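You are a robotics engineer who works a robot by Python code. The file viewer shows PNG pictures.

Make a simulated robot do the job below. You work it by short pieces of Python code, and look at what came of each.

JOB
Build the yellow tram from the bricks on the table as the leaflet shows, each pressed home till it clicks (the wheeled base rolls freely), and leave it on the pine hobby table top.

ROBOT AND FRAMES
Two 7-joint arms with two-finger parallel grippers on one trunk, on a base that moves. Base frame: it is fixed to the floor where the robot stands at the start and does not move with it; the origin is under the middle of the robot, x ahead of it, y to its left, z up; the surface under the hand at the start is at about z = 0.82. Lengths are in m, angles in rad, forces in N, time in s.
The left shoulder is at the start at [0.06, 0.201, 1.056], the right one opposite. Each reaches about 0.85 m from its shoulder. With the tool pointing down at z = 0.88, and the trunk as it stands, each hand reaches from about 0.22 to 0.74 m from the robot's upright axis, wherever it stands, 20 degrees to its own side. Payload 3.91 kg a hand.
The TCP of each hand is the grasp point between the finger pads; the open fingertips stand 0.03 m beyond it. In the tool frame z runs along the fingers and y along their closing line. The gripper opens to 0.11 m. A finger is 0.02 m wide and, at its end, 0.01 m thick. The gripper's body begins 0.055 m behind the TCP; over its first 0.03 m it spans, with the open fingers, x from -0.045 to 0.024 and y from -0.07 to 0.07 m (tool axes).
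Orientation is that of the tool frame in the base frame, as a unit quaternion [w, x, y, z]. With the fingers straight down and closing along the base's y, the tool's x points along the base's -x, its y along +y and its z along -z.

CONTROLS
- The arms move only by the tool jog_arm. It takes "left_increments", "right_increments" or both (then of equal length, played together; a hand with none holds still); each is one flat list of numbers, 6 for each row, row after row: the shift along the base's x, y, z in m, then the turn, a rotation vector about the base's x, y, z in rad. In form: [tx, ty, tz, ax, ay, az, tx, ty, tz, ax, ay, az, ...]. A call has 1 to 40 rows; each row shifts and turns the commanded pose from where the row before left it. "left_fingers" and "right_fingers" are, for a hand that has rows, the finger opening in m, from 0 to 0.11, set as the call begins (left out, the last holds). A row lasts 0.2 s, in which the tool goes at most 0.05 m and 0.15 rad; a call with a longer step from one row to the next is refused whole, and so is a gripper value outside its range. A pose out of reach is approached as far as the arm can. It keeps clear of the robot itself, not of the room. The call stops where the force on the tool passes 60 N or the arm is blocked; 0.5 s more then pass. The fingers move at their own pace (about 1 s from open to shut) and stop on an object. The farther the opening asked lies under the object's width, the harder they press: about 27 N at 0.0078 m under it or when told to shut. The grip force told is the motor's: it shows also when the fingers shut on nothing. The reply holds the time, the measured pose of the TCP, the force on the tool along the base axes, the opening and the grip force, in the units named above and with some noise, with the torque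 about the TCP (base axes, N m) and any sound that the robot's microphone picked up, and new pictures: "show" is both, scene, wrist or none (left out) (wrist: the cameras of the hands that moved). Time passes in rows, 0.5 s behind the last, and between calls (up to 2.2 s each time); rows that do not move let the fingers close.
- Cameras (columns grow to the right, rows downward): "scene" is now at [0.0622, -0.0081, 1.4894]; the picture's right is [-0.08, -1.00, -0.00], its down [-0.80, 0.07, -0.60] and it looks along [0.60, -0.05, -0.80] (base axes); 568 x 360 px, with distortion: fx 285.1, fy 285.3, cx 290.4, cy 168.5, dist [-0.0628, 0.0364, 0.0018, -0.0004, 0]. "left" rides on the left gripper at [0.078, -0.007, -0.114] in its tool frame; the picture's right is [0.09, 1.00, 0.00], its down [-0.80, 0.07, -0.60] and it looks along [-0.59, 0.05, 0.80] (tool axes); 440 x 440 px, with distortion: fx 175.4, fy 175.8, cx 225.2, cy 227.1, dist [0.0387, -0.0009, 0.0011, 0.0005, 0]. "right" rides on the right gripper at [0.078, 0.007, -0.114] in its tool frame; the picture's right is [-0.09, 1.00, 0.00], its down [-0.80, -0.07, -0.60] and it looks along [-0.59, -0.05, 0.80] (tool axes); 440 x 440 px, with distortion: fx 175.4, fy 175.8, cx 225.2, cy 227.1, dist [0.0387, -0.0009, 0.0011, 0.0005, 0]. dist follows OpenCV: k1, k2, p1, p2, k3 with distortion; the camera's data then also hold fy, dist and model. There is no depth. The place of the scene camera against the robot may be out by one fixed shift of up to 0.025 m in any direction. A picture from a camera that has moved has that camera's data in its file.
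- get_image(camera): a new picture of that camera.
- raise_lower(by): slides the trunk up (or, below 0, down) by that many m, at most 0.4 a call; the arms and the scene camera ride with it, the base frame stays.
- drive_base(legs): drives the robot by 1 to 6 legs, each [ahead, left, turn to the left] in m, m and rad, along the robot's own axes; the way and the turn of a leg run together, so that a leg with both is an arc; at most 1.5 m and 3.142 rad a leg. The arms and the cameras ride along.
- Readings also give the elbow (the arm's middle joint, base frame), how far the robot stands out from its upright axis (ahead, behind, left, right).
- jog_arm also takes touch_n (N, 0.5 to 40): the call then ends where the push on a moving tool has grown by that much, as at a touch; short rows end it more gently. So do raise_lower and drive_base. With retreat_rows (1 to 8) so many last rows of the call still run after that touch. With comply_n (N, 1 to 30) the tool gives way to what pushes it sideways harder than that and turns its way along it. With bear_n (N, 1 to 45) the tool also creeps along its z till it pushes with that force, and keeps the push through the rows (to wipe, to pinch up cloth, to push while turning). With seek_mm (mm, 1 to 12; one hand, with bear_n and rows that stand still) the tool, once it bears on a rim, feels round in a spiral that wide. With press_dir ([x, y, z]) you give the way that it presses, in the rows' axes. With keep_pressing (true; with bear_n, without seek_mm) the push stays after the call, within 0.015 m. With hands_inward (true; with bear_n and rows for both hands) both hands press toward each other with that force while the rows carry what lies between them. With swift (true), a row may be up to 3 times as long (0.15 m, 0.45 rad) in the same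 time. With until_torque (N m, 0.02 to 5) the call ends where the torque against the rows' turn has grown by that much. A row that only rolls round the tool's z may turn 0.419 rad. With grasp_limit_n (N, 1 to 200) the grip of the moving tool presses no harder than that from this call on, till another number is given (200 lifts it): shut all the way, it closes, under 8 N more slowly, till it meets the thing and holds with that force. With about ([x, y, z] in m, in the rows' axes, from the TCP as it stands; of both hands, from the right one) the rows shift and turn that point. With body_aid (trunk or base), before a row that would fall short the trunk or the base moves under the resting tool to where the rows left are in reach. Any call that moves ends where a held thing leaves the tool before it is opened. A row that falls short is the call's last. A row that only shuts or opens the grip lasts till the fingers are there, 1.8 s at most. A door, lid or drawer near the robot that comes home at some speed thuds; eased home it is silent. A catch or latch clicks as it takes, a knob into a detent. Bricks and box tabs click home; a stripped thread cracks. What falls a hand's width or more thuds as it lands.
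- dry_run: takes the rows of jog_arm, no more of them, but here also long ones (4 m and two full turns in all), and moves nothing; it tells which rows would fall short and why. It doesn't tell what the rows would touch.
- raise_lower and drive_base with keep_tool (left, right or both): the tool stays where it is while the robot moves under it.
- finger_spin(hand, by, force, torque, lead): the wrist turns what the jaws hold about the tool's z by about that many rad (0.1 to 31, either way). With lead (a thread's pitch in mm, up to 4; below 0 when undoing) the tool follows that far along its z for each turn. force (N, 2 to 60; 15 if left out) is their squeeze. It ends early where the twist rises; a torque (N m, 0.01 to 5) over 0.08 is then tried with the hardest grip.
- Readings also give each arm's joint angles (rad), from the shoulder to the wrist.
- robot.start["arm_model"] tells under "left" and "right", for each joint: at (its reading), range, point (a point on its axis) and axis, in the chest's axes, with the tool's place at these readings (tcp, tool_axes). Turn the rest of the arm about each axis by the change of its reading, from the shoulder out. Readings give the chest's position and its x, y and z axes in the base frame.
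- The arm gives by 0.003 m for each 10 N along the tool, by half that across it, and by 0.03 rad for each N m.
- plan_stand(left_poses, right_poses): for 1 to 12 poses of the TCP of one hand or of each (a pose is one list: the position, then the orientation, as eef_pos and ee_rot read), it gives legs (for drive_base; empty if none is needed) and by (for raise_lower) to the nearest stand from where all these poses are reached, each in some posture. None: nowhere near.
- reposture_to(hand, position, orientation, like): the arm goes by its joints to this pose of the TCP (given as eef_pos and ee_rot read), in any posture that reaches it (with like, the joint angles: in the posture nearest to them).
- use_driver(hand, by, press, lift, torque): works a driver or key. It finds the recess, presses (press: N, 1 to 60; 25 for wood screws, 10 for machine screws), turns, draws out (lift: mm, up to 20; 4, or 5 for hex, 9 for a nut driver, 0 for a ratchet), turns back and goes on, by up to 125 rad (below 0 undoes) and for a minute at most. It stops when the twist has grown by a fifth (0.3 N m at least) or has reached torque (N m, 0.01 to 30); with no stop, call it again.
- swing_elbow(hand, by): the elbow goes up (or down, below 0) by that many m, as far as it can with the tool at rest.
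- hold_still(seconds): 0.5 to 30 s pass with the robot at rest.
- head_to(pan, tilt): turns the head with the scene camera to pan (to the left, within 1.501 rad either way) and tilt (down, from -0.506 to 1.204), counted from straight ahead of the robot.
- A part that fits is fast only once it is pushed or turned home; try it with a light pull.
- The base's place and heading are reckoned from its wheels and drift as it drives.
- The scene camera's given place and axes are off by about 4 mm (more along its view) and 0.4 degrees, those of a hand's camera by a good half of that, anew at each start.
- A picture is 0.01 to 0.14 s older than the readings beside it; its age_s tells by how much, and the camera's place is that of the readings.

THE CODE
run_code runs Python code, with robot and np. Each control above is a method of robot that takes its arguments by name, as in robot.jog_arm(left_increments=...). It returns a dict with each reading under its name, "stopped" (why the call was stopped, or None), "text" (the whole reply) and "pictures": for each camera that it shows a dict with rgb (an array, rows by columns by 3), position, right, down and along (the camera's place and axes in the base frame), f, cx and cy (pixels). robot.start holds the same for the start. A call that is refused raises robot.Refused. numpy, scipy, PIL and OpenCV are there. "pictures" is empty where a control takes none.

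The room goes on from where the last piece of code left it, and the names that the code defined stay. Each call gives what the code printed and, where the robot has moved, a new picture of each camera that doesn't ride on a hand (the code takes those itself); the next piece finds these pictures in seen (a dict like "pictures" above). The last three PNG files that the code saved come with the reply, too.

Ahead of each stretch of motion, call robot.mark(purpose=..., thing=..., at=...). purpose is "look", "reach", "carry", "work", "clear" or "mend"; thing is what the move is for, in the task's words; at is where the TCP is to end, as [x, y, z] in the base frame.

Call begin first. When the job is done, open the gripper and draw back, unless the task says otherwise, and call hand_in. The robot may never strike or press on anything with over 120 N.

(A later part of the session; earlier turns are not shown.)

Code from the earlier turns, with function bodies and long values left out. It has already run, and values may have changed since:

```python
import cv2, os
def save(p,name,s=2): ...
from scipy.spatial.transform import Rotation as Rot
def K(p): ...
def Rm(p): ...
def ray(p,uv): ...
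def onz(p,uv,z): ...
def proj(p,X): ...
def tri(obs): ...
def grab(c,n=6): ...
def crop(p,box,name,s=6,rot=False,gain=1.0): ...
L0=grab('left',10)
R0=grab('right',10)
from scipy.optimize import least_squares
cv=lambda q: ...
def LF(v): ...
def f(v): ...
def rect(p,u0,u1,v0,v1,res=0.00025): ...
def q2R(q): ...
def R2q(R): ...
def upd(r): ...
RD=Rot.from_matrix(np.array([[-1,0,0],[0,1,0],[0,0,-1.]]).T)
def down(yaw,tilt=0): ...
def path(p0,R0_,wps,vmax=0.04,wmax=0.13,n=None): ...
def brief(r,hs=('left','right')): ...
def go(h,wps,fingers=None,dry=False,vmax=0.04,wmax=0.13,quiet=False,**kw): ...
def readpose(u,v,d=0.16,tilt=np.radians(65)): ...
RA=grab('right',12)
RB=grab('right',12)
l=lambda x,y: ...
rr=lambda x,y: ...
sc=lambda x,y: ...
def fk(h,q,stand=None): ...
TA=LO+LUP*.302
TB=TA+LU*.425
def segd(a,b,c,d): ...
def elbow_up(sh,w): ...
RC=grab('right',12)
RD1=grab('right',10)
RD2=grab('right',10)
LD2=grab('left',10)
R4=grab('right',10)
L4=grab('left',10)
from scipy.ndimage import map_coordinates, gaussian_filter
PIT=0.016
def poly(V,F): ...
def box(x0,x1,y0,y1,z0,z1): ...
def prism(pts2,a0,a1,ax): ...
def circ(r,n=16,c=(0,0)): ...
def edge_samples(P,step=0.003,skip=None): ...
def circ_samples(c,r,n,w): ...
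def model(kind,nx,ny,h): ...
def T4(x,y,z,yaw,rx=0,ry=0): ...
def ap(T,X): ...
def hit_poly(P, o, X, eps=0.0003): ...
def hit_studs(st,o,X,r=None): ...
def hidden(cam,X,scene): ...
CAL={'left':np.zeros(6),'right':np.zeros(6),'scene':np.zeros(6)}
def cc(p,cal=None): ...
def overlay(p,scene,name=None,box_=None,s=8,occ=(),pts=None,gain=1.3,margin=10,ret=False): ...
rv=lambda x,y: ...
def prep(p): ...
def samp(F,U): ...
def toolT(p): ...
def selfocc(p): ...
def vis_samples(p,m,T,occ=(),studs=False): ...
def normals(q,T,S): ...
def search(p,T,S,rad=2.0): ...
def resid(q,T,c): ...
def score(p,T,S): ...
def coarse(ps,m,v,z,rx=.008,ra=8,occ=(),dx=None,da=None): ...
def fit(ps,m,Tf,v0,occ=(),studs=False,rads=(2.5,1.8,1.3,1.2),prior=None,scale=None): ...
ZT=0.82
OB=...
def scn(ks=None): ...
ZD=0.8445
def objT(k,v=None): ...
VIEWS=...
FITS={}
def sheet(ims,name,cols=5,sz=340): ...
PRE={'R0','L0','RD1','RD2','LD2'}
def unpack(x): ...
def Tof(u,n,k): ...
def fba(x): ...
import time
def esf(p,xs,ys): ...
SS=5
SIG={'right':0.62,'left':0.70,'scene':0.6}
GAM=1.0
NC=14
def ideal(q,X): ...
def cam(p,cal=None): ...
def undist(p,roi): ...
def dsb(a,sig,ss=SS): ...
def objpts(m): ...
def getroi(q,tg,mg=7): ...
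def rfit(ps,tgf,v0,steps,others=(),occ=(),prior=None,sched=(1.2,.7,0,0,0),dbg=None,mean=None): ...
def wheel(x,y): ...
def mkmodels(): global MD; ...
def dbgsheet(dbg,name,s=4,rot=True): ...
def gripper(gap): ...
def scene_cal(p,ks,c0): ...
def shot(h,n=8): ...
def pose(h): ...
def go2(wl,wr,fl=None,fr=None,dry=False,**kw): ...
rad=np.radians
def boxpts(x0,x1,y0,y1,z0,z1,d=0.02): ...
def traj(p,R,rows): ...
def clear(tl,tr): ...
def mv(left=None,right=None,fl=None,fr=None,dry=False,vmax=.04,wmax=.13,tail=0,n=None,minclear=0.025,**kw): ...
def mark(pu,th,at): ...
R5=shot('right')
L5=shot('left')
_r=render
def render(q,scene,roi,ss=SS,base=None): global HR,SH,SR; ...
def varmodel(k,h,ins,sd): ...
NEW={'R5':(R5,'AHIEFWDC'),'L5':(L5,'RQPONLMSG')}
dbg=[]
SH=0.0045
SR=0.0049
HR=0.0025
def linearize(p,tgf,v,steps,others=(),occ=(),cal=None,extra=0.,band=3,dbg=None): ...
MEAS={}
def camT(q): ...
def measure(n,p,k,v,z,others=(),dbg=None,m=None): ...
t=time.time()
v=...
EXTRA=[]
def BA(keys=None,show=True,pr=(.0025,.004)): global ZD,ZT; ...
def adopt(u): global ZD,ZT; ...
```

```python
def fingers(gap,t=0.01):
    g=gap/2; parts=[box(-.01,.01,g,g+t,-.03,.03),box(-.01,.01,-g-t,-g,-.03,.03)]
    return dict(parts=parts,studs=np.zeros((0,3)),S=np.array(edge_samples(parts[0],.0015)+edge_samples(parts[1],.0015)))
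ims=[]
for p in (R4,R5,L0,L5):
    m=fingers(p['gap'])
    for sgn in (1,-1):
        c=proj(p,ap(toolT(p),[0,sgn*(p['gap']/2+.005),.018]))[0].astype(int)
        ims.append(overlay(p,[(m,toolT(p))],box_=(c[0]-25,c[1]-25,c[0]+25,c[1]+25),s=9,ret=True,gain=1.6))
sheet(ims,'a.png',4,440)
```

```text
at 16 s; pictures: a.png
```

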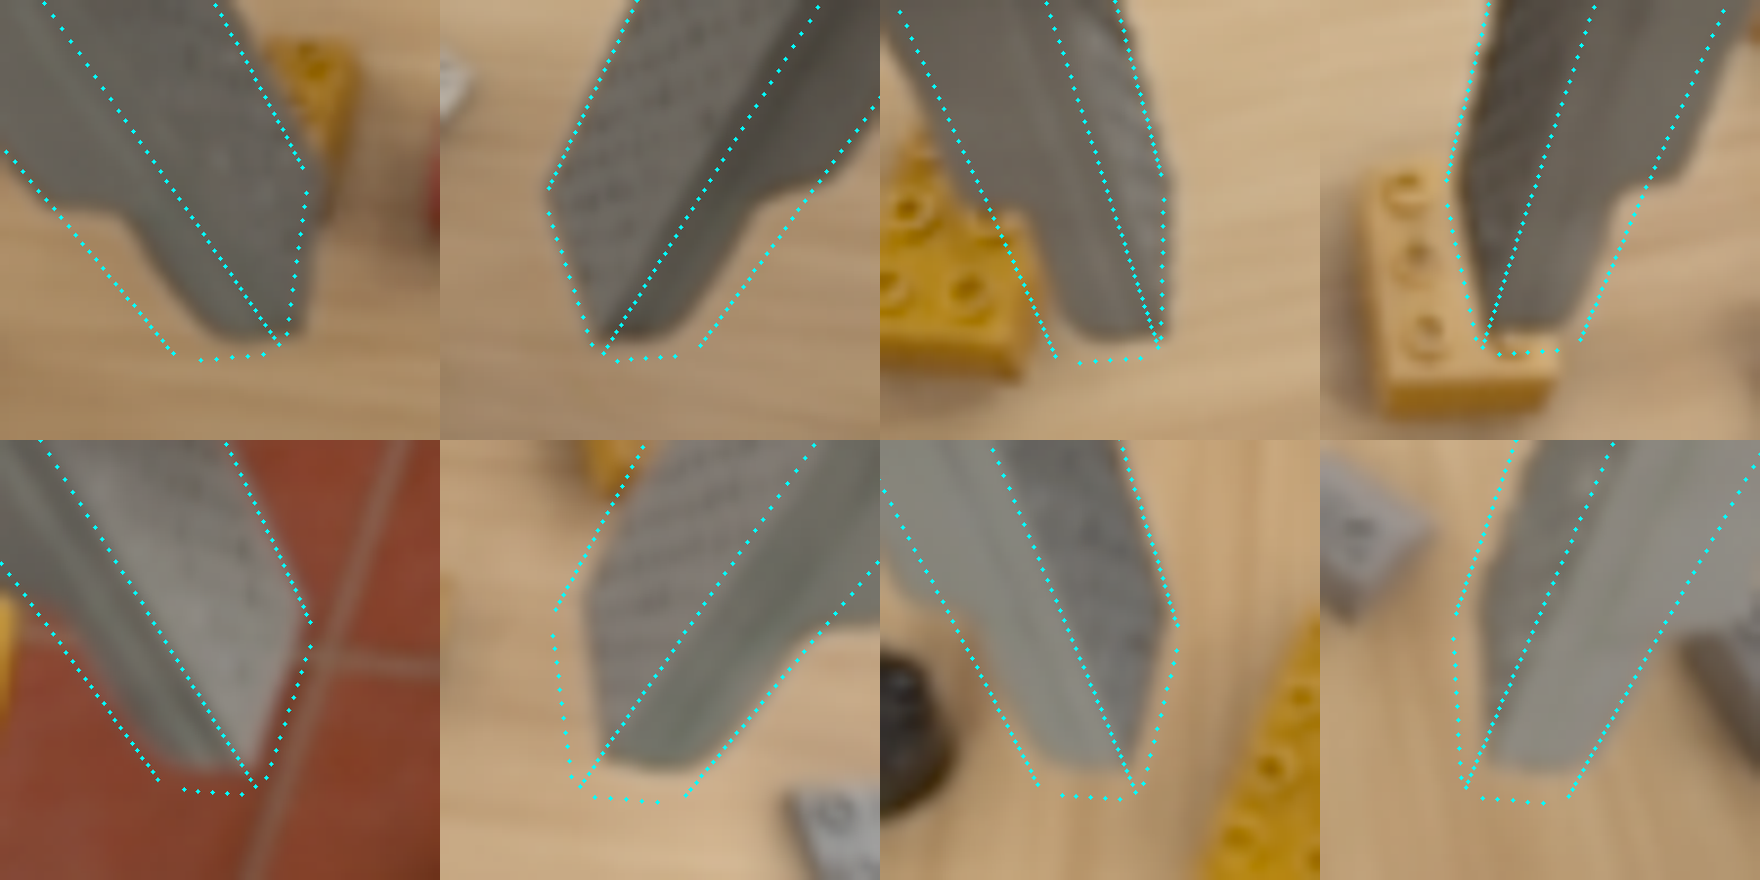

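```python
def prep(p):
    if 'F2' not in p: p['F2']=p['rgb'].astype(np.float32)/255*2.2
    return p['F2']
def fpts(gap,e):
    w0,tp,off=e[:3]; g=gap/2+off; S=[]
    for s in (1,-1):
        for z in np.arange(-.012,.0275,.003): S.append([-(w0+tp*(.03-z)),s*g,z,tp,0,1,1])
        for x in np.linspace(-.7,.7,7): S.append([x*w0,s*g,.03,1,0,0,1])
        for y in (.0018,.0028,.0038): S.append([w0,s*(g+y),.03,0,1,0,1])
    return np.array(S)
FV=[R0,R4,R5,RD1,RC,L0,L4,L5]
def blob(p,uv,r=7):
    # ring centre by symmetry
    a=p['rgb'].astype(np.float32).mean(2); best=None; c=np.array(uv,float)
    for st in (.5,.1):
        g=np.arange(-4,4.1)*st; A=np.arange(24)*np.pi/12; sc=[]
        for dx in g:
            for dy in g:
                o=c+[dx,dy]; ring=lambda rr_:map_coordinates(a,[o[1]+rr_*np.sin(A),o[0]+rr_*np.cos(A)],order=3,prefilter=False)
                sc.append((np.log(ring(3.0)+5).mean()-np.log(ring(.8)+5).mean()-.5*np.log(ring(5.5)+5).mean(),dx,dy))
        c=c+max(sc)[1:]
    return c
def avg(ps): q=dict(ps[0]); q['rgb']=np.mean([p['rgb'] for p in ps],0); return q
Ra=avg([R0,R4,R5,RD1,RC,RB,RA,RD2]); La=avg([L0,L4,L5,LD2])
SCR={'right':[blob(Ra,rv(*x)) for x in [(450,100),(648,90),(1098,62),(1279,47)]],'left':[blob(La,rv(*x)) for x in [(392,2),(596,13),(1107,43),(1333,52)]]}
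print(SCR)
FE=[]
def fedges(e,radius):
    FE.clear()
    for p in FV: FE.append((p,search(p,toolT(p),fpts(p['gap'],e),radius)))
EX0=np.array([.0095,0,0,.024,-.063,.0225,.043]); EXP=np.array([.0007,.02,.0005,.001,.004,.01,.01]); EX=EX0.copy()
def extra(u):
    e=u['ex']; r=[(e-EX0)/EXP]
    for p,c in FE:
        c=dict(c); c['P']=fpts(p['gap'],e)[:,:3]; r.append(resid(cc(p,u[p['cam']]),toolT(p),c)/.7)
    for h,p in (('right',R4),('left',L4)):
        X=[(e[3],y,e[4]) for y in (e[6],e[5],-e[5],-e[6])]
        r.append((proj(cc(p,u[h]),ap(toolT(p),X))-SCR[h]).ravel()/.25)
    return np.concatenate(r)
def BA(keys=None,show=True,pr=(np.array([.0025,.0025,.004]),.004)):
    ms=[m for key,m in MEAS.items() if keys is None or key in keys]; ks=sorted({m['k'] for m in ms}); ne=len(EX)
    def up(x): return dict(left=x[0:6],right=x[6:12],dr=x[12:15],zt=x[15],zd=x[16],ex=x[17:17+ne],ob={k:x[17+ne+3*i:20+ne+3*i] for i,k in enumerate(ks)})
    def one(u,m,Q):
        o=u['ob'][m['k']]; c=np.array([o[0],o[1],(u['zd'] if m['k'][0]=='T' else u['zt'])+m['hz']]); ya=o[2]
        if m['n'] in PRE: c=ap(T4(u['dr'][0],u['dr'][1],0,u['dr'][2]),c); ya=ya+u['dr'][2]
        q=Q[m['n']]; d=m['B']@(q['M']@(c-q['position'])-m['c']); ax=q['M'].T@m['ax']
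        da=(ya-np.arctan2(ax[1],ax[0])+np.pi/4)%(np.pi/2)-np.pi/4
        return np.r_[d,da]
    def f(x):
        u=up(x); Q={}
        for m in ms:
            if m['n'] not in Q: Q[m['n']]=cam(m['p'],u[m['p']['cam']])
        return np.concatenate([m['W']@one(u,m,Q)*m.get('wt',1)*np.array([1,1,.5,1]) for m in ms]+[x[0:3]/pr[0],x[3:6]/pr[1],x[6:9]/pr[0],x[9:12]/pr[1],x[12:15]/.01,extra(u)]+[np.atleast_1d(e(u)) for e in EXTRA])
    x=np.r_[CAL['left'],CAL['right'],0,0,0,ZT,ZD,EX,np.concatenate([[OB[k][1],OB[k][2],rad(OB[k][3])] for k in ks])]
    s=least_squares(f,x,x_scale=1e-3,loss='soft_l1',f_scale=1.5,max_nfev=25); u=up(s.x); sd=np.sqrt(np.diag(np.linalg.pinv(s.jac.T@s.jac)))
    print({k:np.round(v*1e3,2) for k,v in u.items() if k!='ob'},'\nsd',np.round(sd[:17]*1e3,2),'chi',np.sqrt(np.mean(s.fun**2)))
    if show:
        for m in ms:
            d=one(u,m,{m['n']:cam(m['p'],u[m['p']['cam']])}); print(m['n'],m['k'],np.round(d[:3]*1e3,1),round(np.degrees(d[3]),1),end=' | ')
    return u
for key,m in MEAS.items():
    if key[0] in PRE: m['wt']=.5
del MEAS['R4','S']
CAL['left']=np.array([.001,-.002,.004,0,-.004,0]);CAL['right']=np.array([0,0,-.003,0,.004,0])
for i,radius in enumerate((3,2,1.5)):
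    fedges(EX,radius); u=BA(show=i==2); adopt(u); EX=u['ex']
print(np.round(extra(u)[-16:]*.25,2))
ims=[]
for p in (R4,R5,L0,L5):
    m=dict(parts=[],studs=np.zeros((0,3)),S=fpts(p['gap'],EX))
    for sgn in (1,-1):
        c=proj(p,ap(toolT(p),[0,sgn*(p['gap']/2+.005),.018]))[0].astype(int)
        ims.append(overlay(p,[(m,toolT(p))],box_=(c[0]-25,c[1]-25,c[0]+25,c[1]+25),s=9,ret=True,gain=1.6))
sheet(ims,'a.png',4,440)
```

```text
{'right': [array([326.6, 253.6]), array([277.5, 256.5]), array([165. , 263.7]), array([119.65, 266.95])], 'left': [array([342.2, 279.2]), array([290.6 , 275.75]), array([162.65, 268.35]), array([106.15, 265.6 ])]}
{'left': array([ 1.83, -3.16,  2.94, -1.65, -6.3 , -0.27]), 'right': array([-0.87,  0.08, -6.  ,  1.93,  8.74,  2.81]), 'dr': array([-0.79, -0.29,  2.41]), 'zt': np.float64(819.32), 'zd': np.float64(850.89), 'ex': array([  9.62,  -0.46,   0.87,  25.05, -65.75,  24.53,  44.72])} 
sd [0.11 0.21 0.44 1.17 0.67 0.6  0.12 0.23 0.45 1.23 0.68 0.62 0.28 0.73
 1.31 0.52 0.77] chi 1.2653843449026208
{'left': array([ 1.86, -3.21,  2.89, -1.93, -6.47, -0.2 ]), 'right': array([-0.88,  0.04, -6.  ,  1.76,  8.78,  3.  ]), 'dr': array([-0.73, -0.09,  1.91]), 'zt': np.float64(819.36), 'zd': np.float64(850.93), 'ex': array([  9.64,  -1.6 ,   0.88,  25.17, -65.82,  24.5 ,  44.66])} 
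sd [0.11 0.21 0.44 1.17 0.67 0.6  0.12 0.22 0.45 1.22 0.69 0.62 0.28 0.74
 1.31 0.52 0.77] chi 0.5943065570174149
{'left': array([ 1.87, -3.21,  2.88, -1.92, -6.48, -0.19]), 'right': array([-0.88,  0.04, -6.01,  1.76,  8.76,  3.  ]), 'dr': array([-0.74, -0.09,  1.93]), 'zt': np.float64(819.36), 'zd': np.float64(850.93), 'ex': array([  9.65,  -0.92,   0.89,  25.22, -65.87,  24.48,  44.62])} 
sd [0.11 0.21 0.44 1.17 0.67 0.6  0.12 0.22 0.45 1.22 0.69 0.62 0.28 0.74
 1.31 0.52 0.77] chi 0.5926490494468706
R4 P [ 0.2 -0.  -2.4] -0.0 | R4 J [-0.1 -0.  -0.8] -0.1 | R4 K [-0.  -0.   3.3] -0.1 | R4 H [-0.2  0.2  2. ] 0.0 | R4 W [-0.4 -0.  -7.1] -0.3 | R4 T [-0.2  0.   0.9] -0.2 | L4 R [-0.1  0.2 -1.3] 0.5 | L4 P [-0.1 -0.6 -9.1] -0.0 | L4 L [-0.3 -1.2 -9.2] -1.5 | L4 J [ 0.1 -0.  -0.6] 0.1 | L4 I [ 0.4 -0.2 -9.2] 0.3 | L4 A [  0.2  -0.8 -25.8] 0.1 | L4 B [  0.   -0.1 -23. ] -0.1 | L4 H [ 0.3 -0.  -0. ] 0.0 | L4 T [ 0.3 -0.2 -4.3] 0.1 | R0 P [ 1.3  0.3 -5. ] 0.4 | R0 K [-0.1 -0.1 12. ] 0.6 | R0 S [ 0.2 -0.4 -0.7] 0.1 | R0 T [ 0.7  0.1 -1.7] 0.3 | L0 R [-0.1  0.7 -0.6] 0.6 | L0 P [ 0.4  0.3 -7.1] 0.6 | L0 S [-0.4 -0.1 -4.7] 0.2 | L0 K [ 0.2  0.6 -1.6] 0.3 | L0 T [-0.3  0.1 -9.8] 0.2 | RD1 P [-0.6  1.7 -3.3] -0.1 | RD2 R [ 1.2 -0.6  5.8] 0.2 | RD2 P [ 1.3 -0.4 -4.2] 0.4 | LD2 R [-2.2 -0.5  5.3] -0.8 | LD2 P [ -1.   -0.8 -11.1] 0.1 | LD2 S [-1.4 -1.  -8. ] 0.2 | R5 A [ 0.   0.1 -3.3] 0.1 | R5 H [ 0.  -0.  -0.1] -0.0 | R5 I [-0.1  0.  -0.5] -0.2 | R5 E [ 0.  -0.  -5.7] -0.0 | R5 F [  0.  -0. -12.] 0.1 | R5 W [ 0.1 -0.   0.4] 0.1 | R5 D [ 0.  -0.  -3.9] -0.1 | R5 C [ 0.  -0.  -0.2] 0.0 | L5 R [ 0.2 -0.1  1.9] -1.5 | L5 P [-0.1  0.  -1.8] -0.2 | L5 L [ 0.1  0.1 -1.7] 0.3 | L5 M [-0.  -0.  -0.3] -0.0 | L5 S [ 0.1  0.1 -0.6] -0.1 | L5 G [0.  0.  0.9] 0.0 | [ 0.02 -0.05 -0.02 -0.11 -0.19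  0.04 -0.37  0.08 -0.27  0.16 -0.22  0.04
 -0.04 -0.09  0.05 -0.05]
at 16 s; pictures: a.png
```

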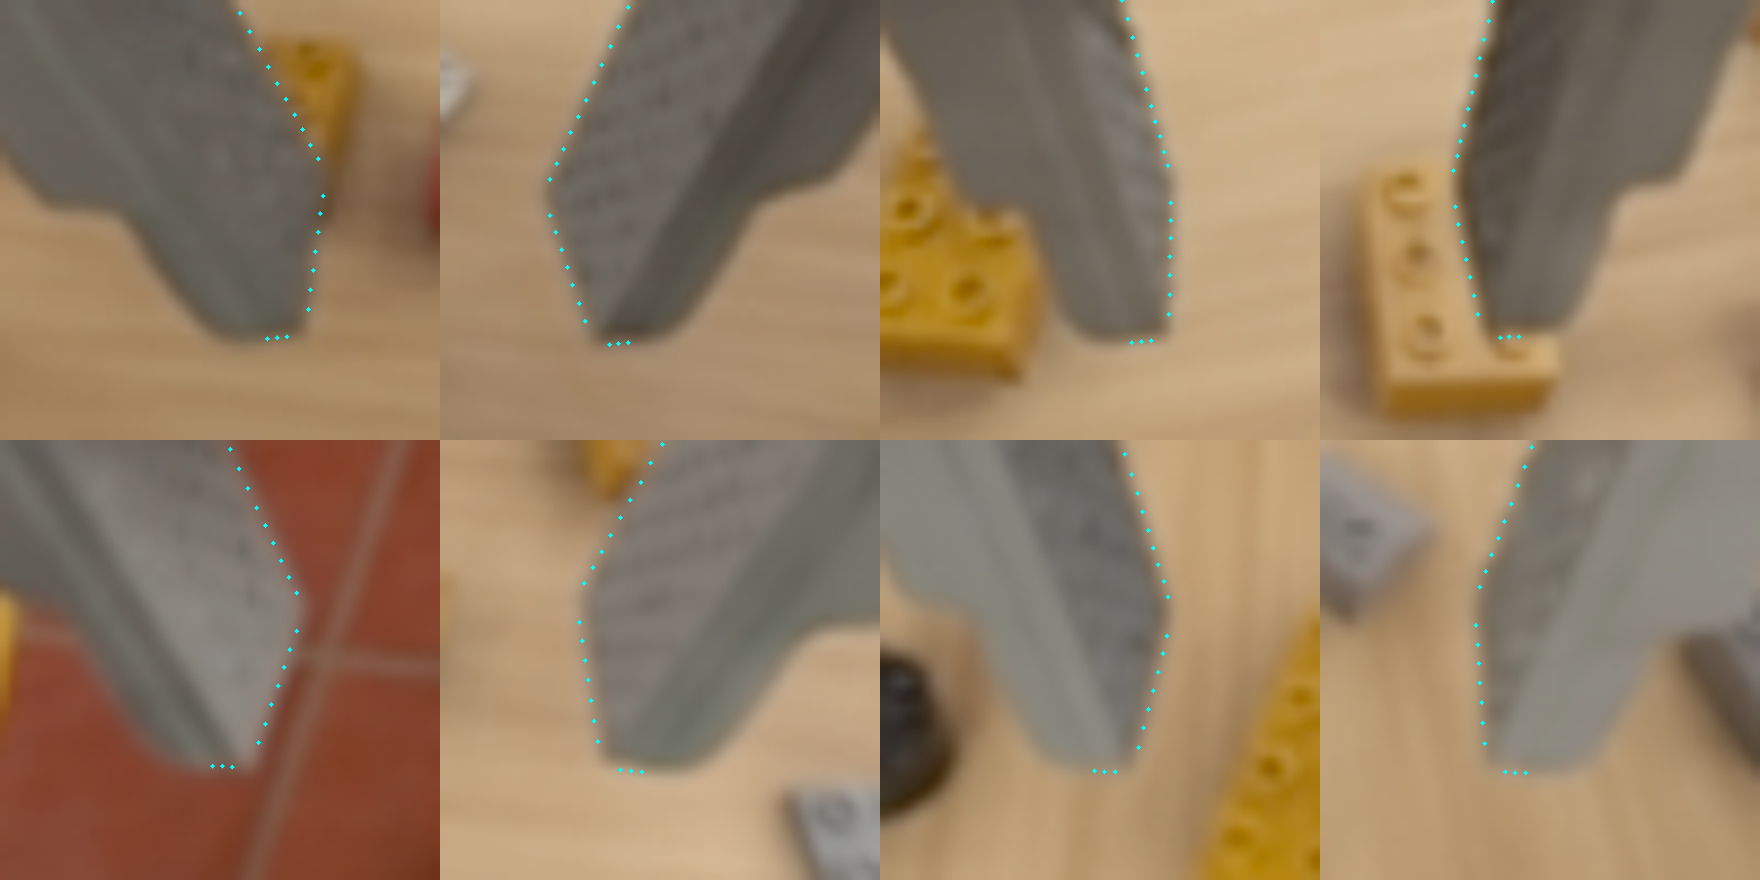

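```python
for k in 'CL': print(k,OB[k])
print(OB['T'],ZD)
def gp(k,tip,dyaw=0): o=OB[k]; return np.array([o[1],o[2],ZT+.03+tip]),down(rad(o[3]+dyaw))
pC,RC_=gp('C',.0075); pL,RL_=gp('L',.0075,90)
up=lambda p,d:p+np.array([0,0,d])
mark('reach','yellow 2x3 bricks (step 2)',pC)
r=mv(left=[(up(pL,.04),RL_),(pL,RL_)],right=[(up(pC,.04),RC_),(pC,RC_)],vmax=.03)
R6=shot('right');L6=shot('left')
def look(p,scene,name,box_=(130,110,320,260),s=7): overlay(p,scene,name,box_,s,occ=selfocc(p))
look(R6,scn('CE'),'a.png');look(L6,scn('LM'),'b.png')
```

```text
C ['b23', np.float64(0.8305672653151943), np.float64(-0.3958708946716288), np.float64(-10.363843815273306)]
L ['b23', np.float64(0.642063491087861), np.float64(-0.057677942910911675), np.float64(4.5293727798847225)]
['base', np.float64(0.49023516979367066), np.float64(-0.22655357681400382), np.float64(0.6088050981933322)] 0.8509318272577426
rows 6 leaflet 0.113 hands 0.176 
t 17.9 stopped: None
  left [0.6429, -0.056, 0.8586] rpy [ 0.2 -0.3 94.3] F [0.6, -0.4, 0.5] T [0.0, -0.01, 0.03] gap 0.072 gf 0.0
  right [0.8302, -0.3962, 0.8555] rpy [ -0.1  -0.  -10.3] F [0.1, -1.0, -0.4] T [-0.02, 0.03, -0.05] gap 0.0556 gf 0.1
  | left joints allow a turn about the tool's z of: [5.061, -1.745]
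  | right joints allow a turn about the tool's z of: [3.316, -3.84]
    left at [ 0.6407 -0.0558  0.8585] err mm [-1.4  1.9  1.7] [ 0.08  0.16 -0.23] elbow [0.3972, -0.0563, 1.264] q [-0.565, 1.388, -0.18, 1.052, -0.168, 0.887, 1.665]
    right at [ 0.8297 -0.397   0.8573] err mm [-0.8 -1.1  0.4] [-0.26 -0.07 -0.21] elbow [0.6195, -0.4632, 1.288] q [0.567, 0.916, -0.017, 1.307, -0.414, 0.764, 0.499]
    arm-leaflet 0.163
at 18 s; pictures: scene, a.png, b.png
```

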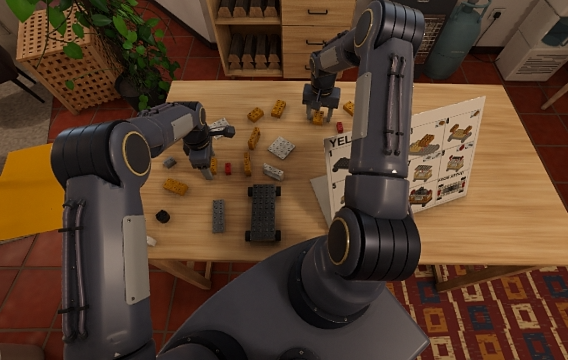

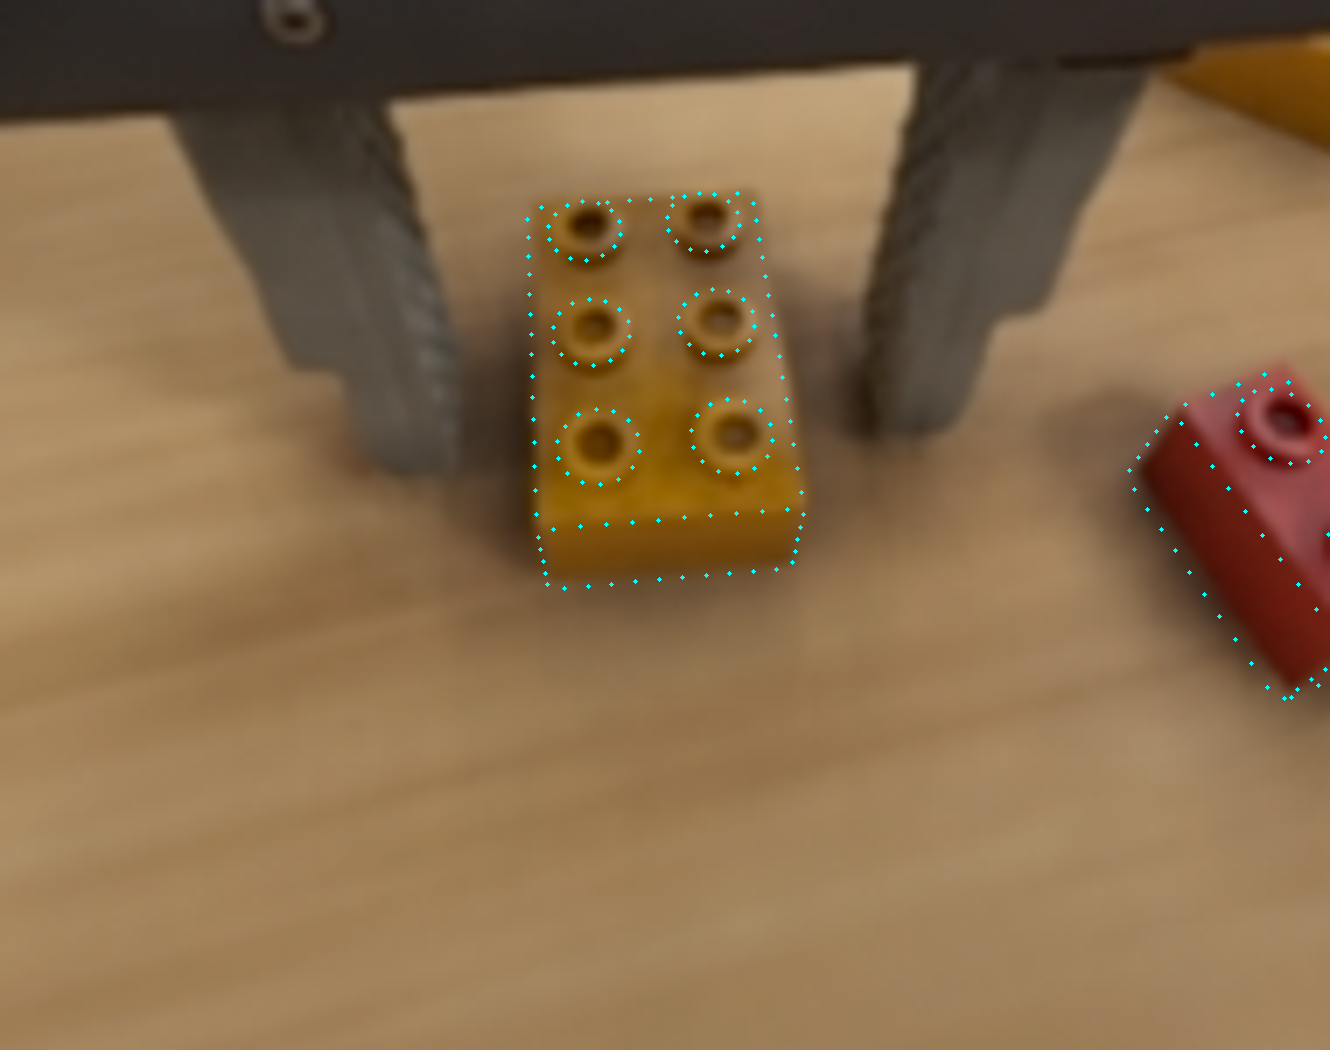

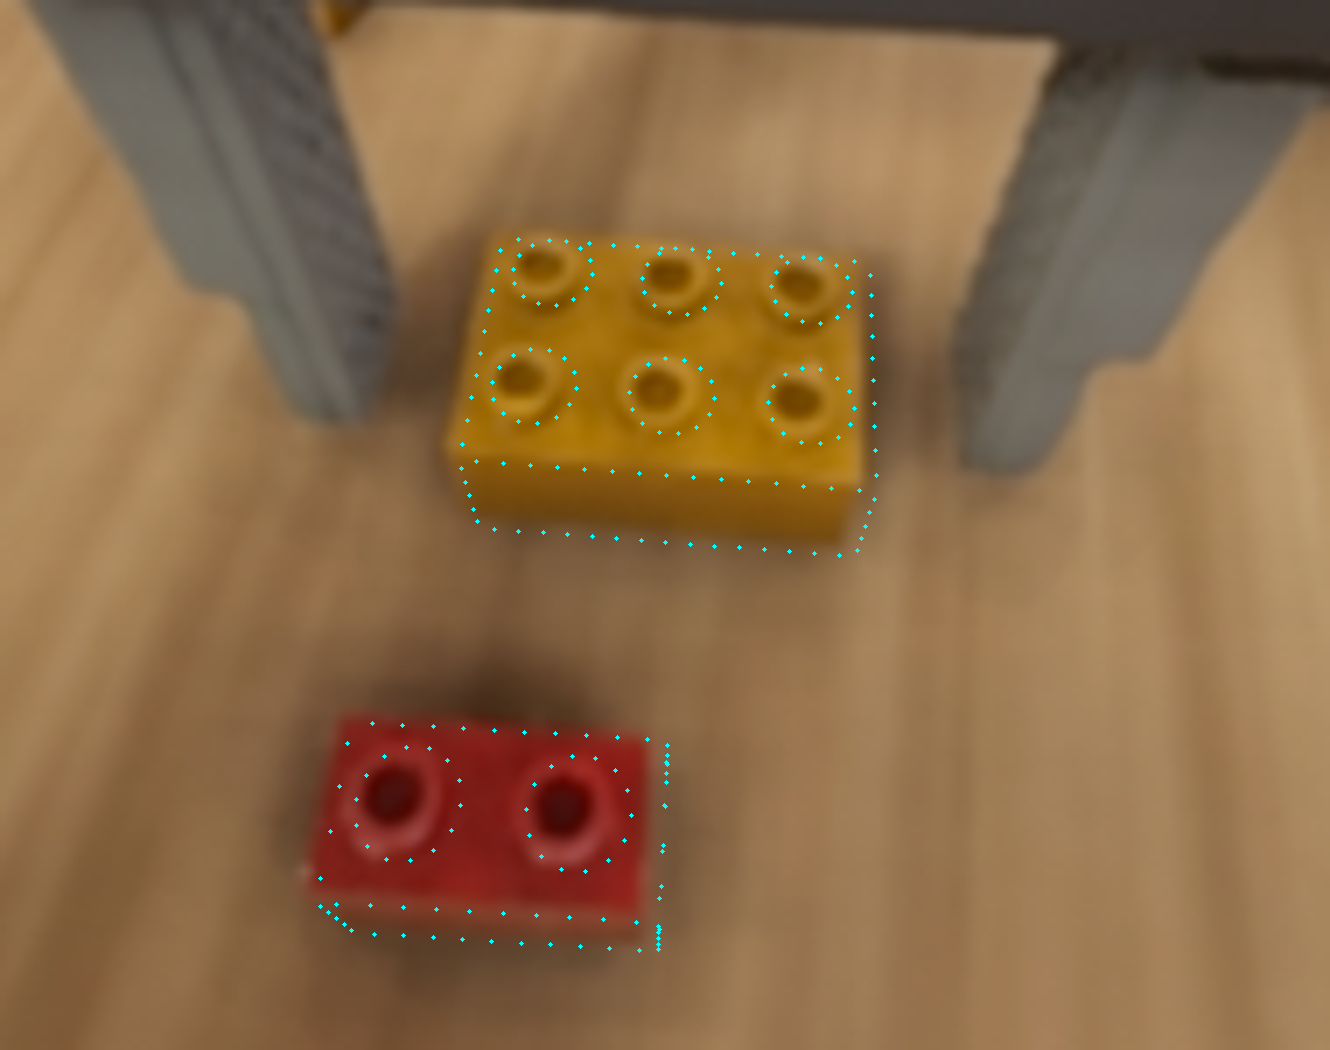

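```python
a=pose('left');b=pose('right')
r=upd(robot.jog_arm(left_increments=[0.]*6,right_increments=[0.]*6,left_fingers=0.036,right_fingers=0.020)); brief(r)
a2=pose('left');b2=pose('right')
print(np.round((a2[0]-a[0])*1e3,2),np.round((b2[0]-b[0])*1e3,2),a2[0],b2[0])
R7=shot('right');L7=shot('left')
def inhand(p,k,x0,tool_yaw,dbg=None,others=(),prior=(.004,.002,.0003,.02)):
    """x0: part's origin in the tool frame; returns the part's pose in the tool frame"""
    Tt=toolT(p); m=MD[OB[k][0]]
    F=lambda v:T4(v[0],v[1],v[2],0)@T4(0,0,0,0,0,np.pi)@T4(0,0,0,v[3])
    v,inf=rfit([p],lambda v:[(m,Tt@F(v))],np.r_[x0,tool_yaw],[3e-4,3e-4,5e-4,.008],prior=prior,others=others,dbg=dbg,sched=(1.2,.7,0,0,0))
    print('in hand',k,np.round(v[:3]*1e3,2),round(np.degrees(v[3]),2),'sd',np.round(inf['sd'][:3]*1e3,2),inf['rms'])
    return v,F(v)
dbg=[]
HELD={}
for h,p,k,ty in (('right',R7,'C',0),('left',L7,'L',-np.pi/2)):
    x0=ap(np.linalg.inv(toolT(p)),[OB[k][1],OB[k][2],ZT]); print(x0); x0[1]=0
    inhand(p,k,x0,ty,prior=(.004,.002,.004,.02))
    HELD[h]=(k,)+inhand(p,k,x0,ty,dbg)
dbgsheet(dbg,'a.png',6)
```

```text
t 19.5 stopped: None
  left [0.6419, -0.0568, 0.8604] rpy [ 0.2 -0.3 94.3] F [0.7, 0.1, -1.3] T [0.0, 0.0, 0.01] gap 0.0463 gf 26.8
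  right [0.8303, -0.3953, 0.8561] rpy [ -0.1   0.1 -10.3] F [1.3, 0.2, 2.4] T [0.0, 0.0, 0.0] gap 0.0306 gf 27.1
  | left joints allow a turn about the tool's z of: [5.061, -1.745]
  | right joints allow a turn about the tool's z of: [3.316, -3.84]
[ 0.91 -1.17 -0.01] [ 0.05  0.37 -0.37] [ 0.64156968 -0.05694893  0.85853521] [ 0.82978464 -0.39662648  0.85692046]
[-0.00063343  0.00099618  0.03755404]
in hand C [-0.16 -0.1  36.85] -0.06 sd [0.21 0.05 0.36] [5.7]
in hand C [-0.48 -0.12 37.41] -0.05 sd [0.14 0.05 0.23] [5.7]
[ 0.0008745  -0.00052044  0.03916827]
in hand L [ 0.64  0.13 39.88] -89.72 sd [0.16 0.04 0.28] [5.2]
in hand L [ 1.04  0.11 39.2 ] -89.78 sd [0.12 0.04 0.19] [5.1]
at 20 s; pictures: scene, a.png
```

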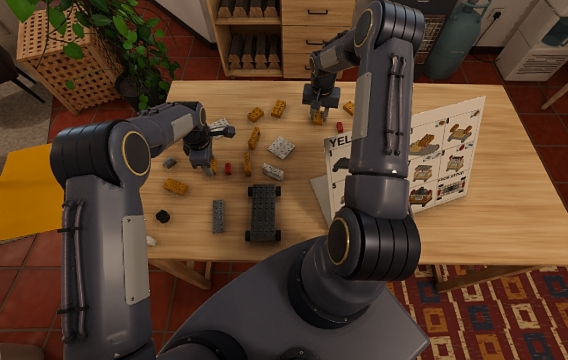

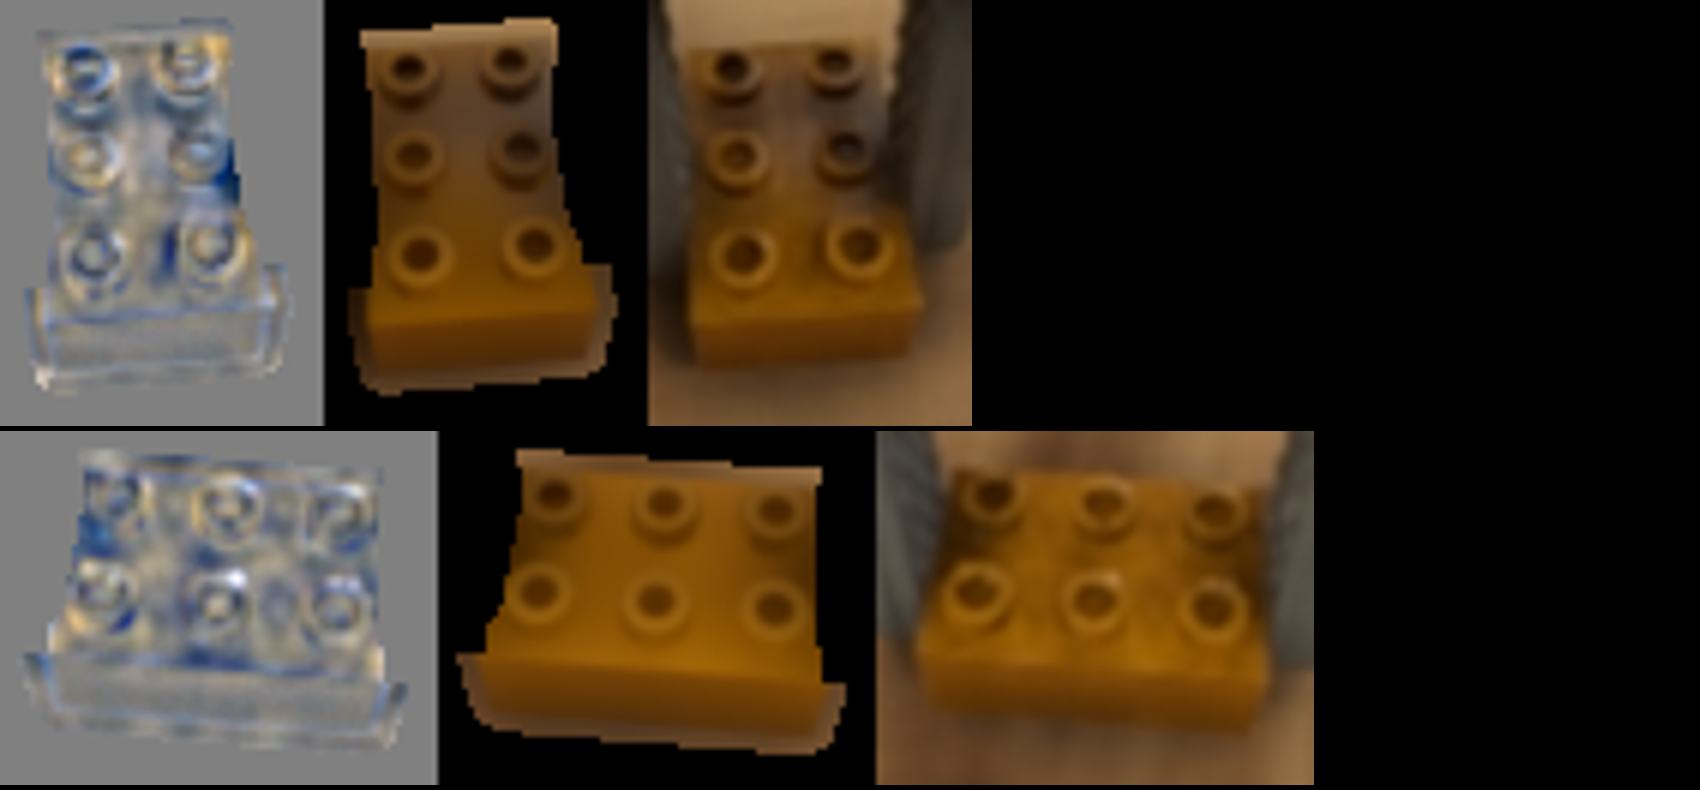

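```python
TR=dict(v=np.array([OB['T'][1],OB['T'][2],rad(OB['T'][3])]),parts=[])
def tramT(v=None,z=None): v=TR['v'] if v is None else v; return T4(v[0],v[1],ZD if z is None else z,v[2])
def slot(c0,c1,r0,r1,z,yaw=0): return T4(((c0+c1)/2-4.5)*PIT,((r0+r1)/2-1.5)*PIT,z,yaw)
def tram_models(parts=None):
    parts=TR['parts'] if parts is None else parts
    al=[(MD['base'],np.eye(4))]+[(MD[m],T) for m,T in parts]; out=[]
    for m,T in al:
        W=ap(T,m['studs']); keep=np.ones(len(W),bool)
        for m2,T2 in al[1:]:
            Y=ap(np.linalg.inv(T2),W); keep&=~((np.abs(Y[:,2])<.001)&(np.abs(Y[:,0])<m2['nx']*PIT/2)&(np.abs(Y[:,1])<m2['ny']*PIT/2))
        mm=dict(m); mm['studs']=m['studs'][keep]; out.append((mm,T))
    return out
def tram_scene(v=None,z=None): W=tramT(v,z); return [(m,W@T) for m,T in tram_models()]
def target(h,S,hover=0.):
    T=tramT()@S@np.linalg.inv(HELD[h][2]); return T[:3,3]+[0,0,hover],Rot.from_matrix(T[:3,:3])
def held_scene(h,p=None):
    if p is None: a,R=pose(h); T=np.eye(4);T[:3,:3]=R.as_matrix();T[:3,3]=a
    else: T=toolT(p)
    return [(MD[OB[HELD[h][0]][0]],T@HELD[h][2])]
SC=slot(2,4,0,1,0)
pt,Rt=target('right',SC,.014); print(pt,np.degrees((Rt*RD.inv()).as_rotvec()))
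mark('carry','yellow 2x3 brick (step 2)',up(pt,-.014))
pr_,_=pose('right'); pl_,_=pose('left')
r=mv(left=[(up(pl_,.05),None),((.61,.0,.94),down(rad(92)))],right=[(up(pr_,.045)+[-.005,.003,0],None),((.68,-.265,.945),down(rad(-3))),(up(pt,.035)+[.03,0,0],Rt),(pt,Rt)],tail=2)
R8=shot('right')
def fit_tram(ps,hs=(),freez=False,dbg=None,sched=(1.5,1.0,.5,0,0),v0=None):
    oth=[x for h,p in hs for x in held_scene(h,p)]
    tm=tram_models(); v0=TR['v'] if v0 is None else v0
    if freez: v,inf=rfit(ps,lambda v:[(m,tramT(v,v[3])@T) for m,T in tm],np.r_[v0,ZD],[3e-4,3e-4,.004,5e-4],others=oth,dbg=dbg,sched=sched)
    else: v,inf=rfit(ps,lambda v:[(m,tramT(v)@T) for m,T in tm],v0,[3e-4,3e-4,.004],others=oth,dbg=dbg,sched=sched)
    print('tram',np.round(v[:2],4),round(np.degrees(v[2]),2),np.round(v[3:],4),'moved mm',np.round((v[:2]-TR['v'][:2])*1e3,2),'sd',np.round(inf['sd']*1e3,2),inf['rms'],'last',np.round(inf['last']*1e3,2))
    return v
dbg=[]
v=fit_tram([R8],[('right',R8)],True,dbg)
inhand(R8,'C',HELD['right'][1][:3],0,dbg,others=tram_scene(v[:3],v[3]))
dbgsheet(dbg,'a.png',4)
look(R8,tram_scene(v[:3],v[3])+held_scene('right',R8),'b.png',(130,70,320,260),6)
```

```text
[ 0.4659266  -0.24269062  0.90234355] [-4.05487743e-17  7.01663119e-15  6.62211739e-01]
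rows 14 leaflet 0.039 hands 0.021 
Traceback (most recent call last):
  File "code32", line 25, in <module>
    r=mv(left=[(up(pl_,.05),None),((.61,.0,.94),down(rad(92)))],right=[(up(pr_,.045)+[-.005,.003,0],None),((.68,-.265,.945),down(rad(-3))),(up(pt,.035)+[.03,0,0],Rt),(pt,Rt)],tail=2)
  File "code24", line 32, in mv
    if a<minclear or b<minclear or 'every row is in reach' not in dr: raise RuntimeError('not moved')
                                                                      ^^^^^^^^^^^^^^^^^^^^^^^^^^^^^^^
RuntimeError: not moved
at 20 s; pictures: scene
```

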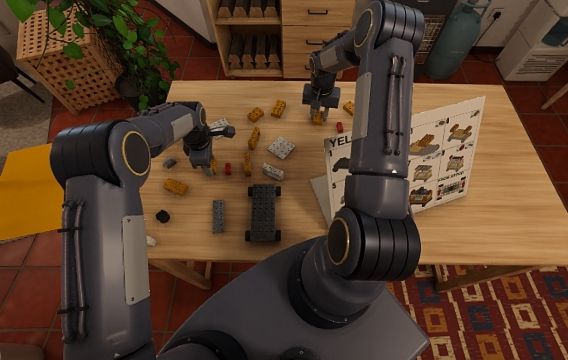

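```python
def mv(left=None,right=None,fl=None,fr=None,dry=False,vmax=.04,wmax=.13,tail=0,n=None,minclear=0.025,early=None,late=None,**kw):
    W={'left':left,'right':right}; P={h:pose(h) for h in W}; hs=[h for h in W if W[h]]
    own={h:path(*P[h],W[h],vmax,wmax) for h in hs}
    n=max([len(r) for r in own.values()]+[n or 0]); rows={}
    for h in hs:
        if h==early or h==late: rows[h]=own[h]
        else: rows[h]=path(*P[h],W[h],n=n)
    if late: rows[late]=np.vstack([np.zeros((kw.pop('delay',max(0,n-len(rows[late]))),6)),rows[late]])
    n=max(len(r) for r in rows.values())
    for h in hs: rows[h]=np.vstack([rows[h],np.zeros((n-len(rows[h])+tail,6))])
    a,b=clear(*[traj(*P[h],rows.get(h,[])) for h in W])
    d={h+'_increments':[float(x) for x in rows[h].ravel()] for h in hs}
    dr=robot.dry_run(**d)['text']
    print('rows',n,'leaflet %.3f hands %.3f'%(a,b),dr if 'every row' not in dr else '')
    if dry: return
    if a<minclear or b<minclear or 'every row is in reach' not in dr: raise RuntimeError('not moved')
    if fl is not None: d['left_fingers']=float(fl)
    if fr is not None: d['right_fingers']=float(fr)
    r=upd(robot.jog_arm(**d,**kw)); brief(r,hs)
    for h in hs:
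        p,R=pose(h); tp,tR=W[h][-1]; print('   ',h,'at',np.round(p,4),'err mm',np.round((p-tp)*1e3,1),'' if tR is None else np.round(np.degrees((R*tR.inv()).as_rotvec()),2),'elbow',r[h+'_elbow'],'q',r[h+'_joint angles'])
    if 'right' in hs:
        J=fk('right',r['right_joint angles'])[0]; print('    arm-leaflet %.3f'%min(segd(J[3],J[5],TA,TB),segd(J[1],J[3],TA,TB)))
    return r
r=mv(left=[(up(pl_,.05),None),((.61,.0,.94),down(rad(92)))],right=[(up(pr_,.045)+[-.005,.003,0],None),((.68,-.26,.945),down(rad(-3))),(up(pt,.035)+[.03,0,0],Rt),(pt,Rt)],tail=2,early='left')
R8=shot('right')
def fit_tram(ps,hs=(),freez=False,dbg=None,sched=(1.5,1.0,.5,0,0),v0=None):
    oth=[x for h,p in hs for x in held_scene(h,p)]
    tm=tram_models(); v0=TR['v'] if v0 is None else v0
    if freez: v,inf=rfit(ps,lambda v:[(m,tramT(v,v[3])@T) for m,T in tm],np.r_[v0,ZD],[3e-4,3e-4,.004,5e-4],others=oth,dbg=dbg,sched=sched)
    else: v,inf=rfit(ps,lambda v:[(m,tramT(v)@T) for m,T in tm],v0,[3e-4,3e-4,.004],others=oth,dbg=dbg,sched=sched)
    print('tram',np.round(v[:2],4),round(np.degrees(v[2]),2),np.round(v[3:],4),'moved mm',np.round((v[:2]-TR['v'][:2])*1e3,2),'sd',np.round(inf['sd']*1e3,2),inf['rms'],'last',np.round(inf['last']*1e3,2))
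    return v
dbg=[]
v=fit_tram([R8],[('right',R8)],True,dbg)
inhand(R8,'C',HELD['right'][1][:3],0,dbg,others=tram_scene(v[:3],v[3]))
dbgsheet(dbg,'a.png',4)
look(R8,tram_scene(v[:3],v[3])+held_scene('right',R8),'b.png',(130,70,320,260),6)
```

```text
rows 14 leaflet 0.042 hands 0.059 
t 22.9 stopped: None
  left [0.6095, -0.0012, 0.9395] rpy [ 0.   0.3 92.1] F [0.2, -0.4, -1.1] T [-0.03, 0.0, -0.02] gap 0.0463 gf 27.2
  right [0.4652, -0.2429, 0.9] rpy [ 0.1 -0.   0.8] F [0.5, 0.2, -0.8] T [0.0, -0.04, 0.0] gap 0.0306 gf 26.9
  | left joints allow a turn about the tool's z of: [5.061, -2.094]
  | right joints allow a turn about the tool's z of: [3.316, -5.236]
    left at [6.099e-01 5.000e-04 9.395e-01] err mm [-0.1  0.5 -0.5] [-0.44 -0.16  0.14] elbow [0.3521, -0.0142, 1.3328] q [-0.506, 1.131, -0.166, 1.23, -0.202, 0.942, 1.548]
    right at [ 0.4655 -0.2431  0.9021] err mm [-0.4 -0.4 -0.3] [ 0.11 -0.07 -0.  ] elbow [0.4673, -0.2889, 1.4148] q [-0.525, 0.756, -0.344, 2.405, -0.806, 0.147, 1.67]
    arm-leaflet 0.166
tram [ 0.4912 -0.2261] 0.54 [0.8533] moved mm [0.98 0.42] sd [0.04 0.04 0.68 0.11] [4.6] last [-0.03 -0.03 -0.54  0.15]
in hand C [-0.4   0.08 37.2 ] -0.39 sd [0.12 0.05 0.2 ] [5.0]
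at 23 s; pictures: scene, a.png, b.png
```

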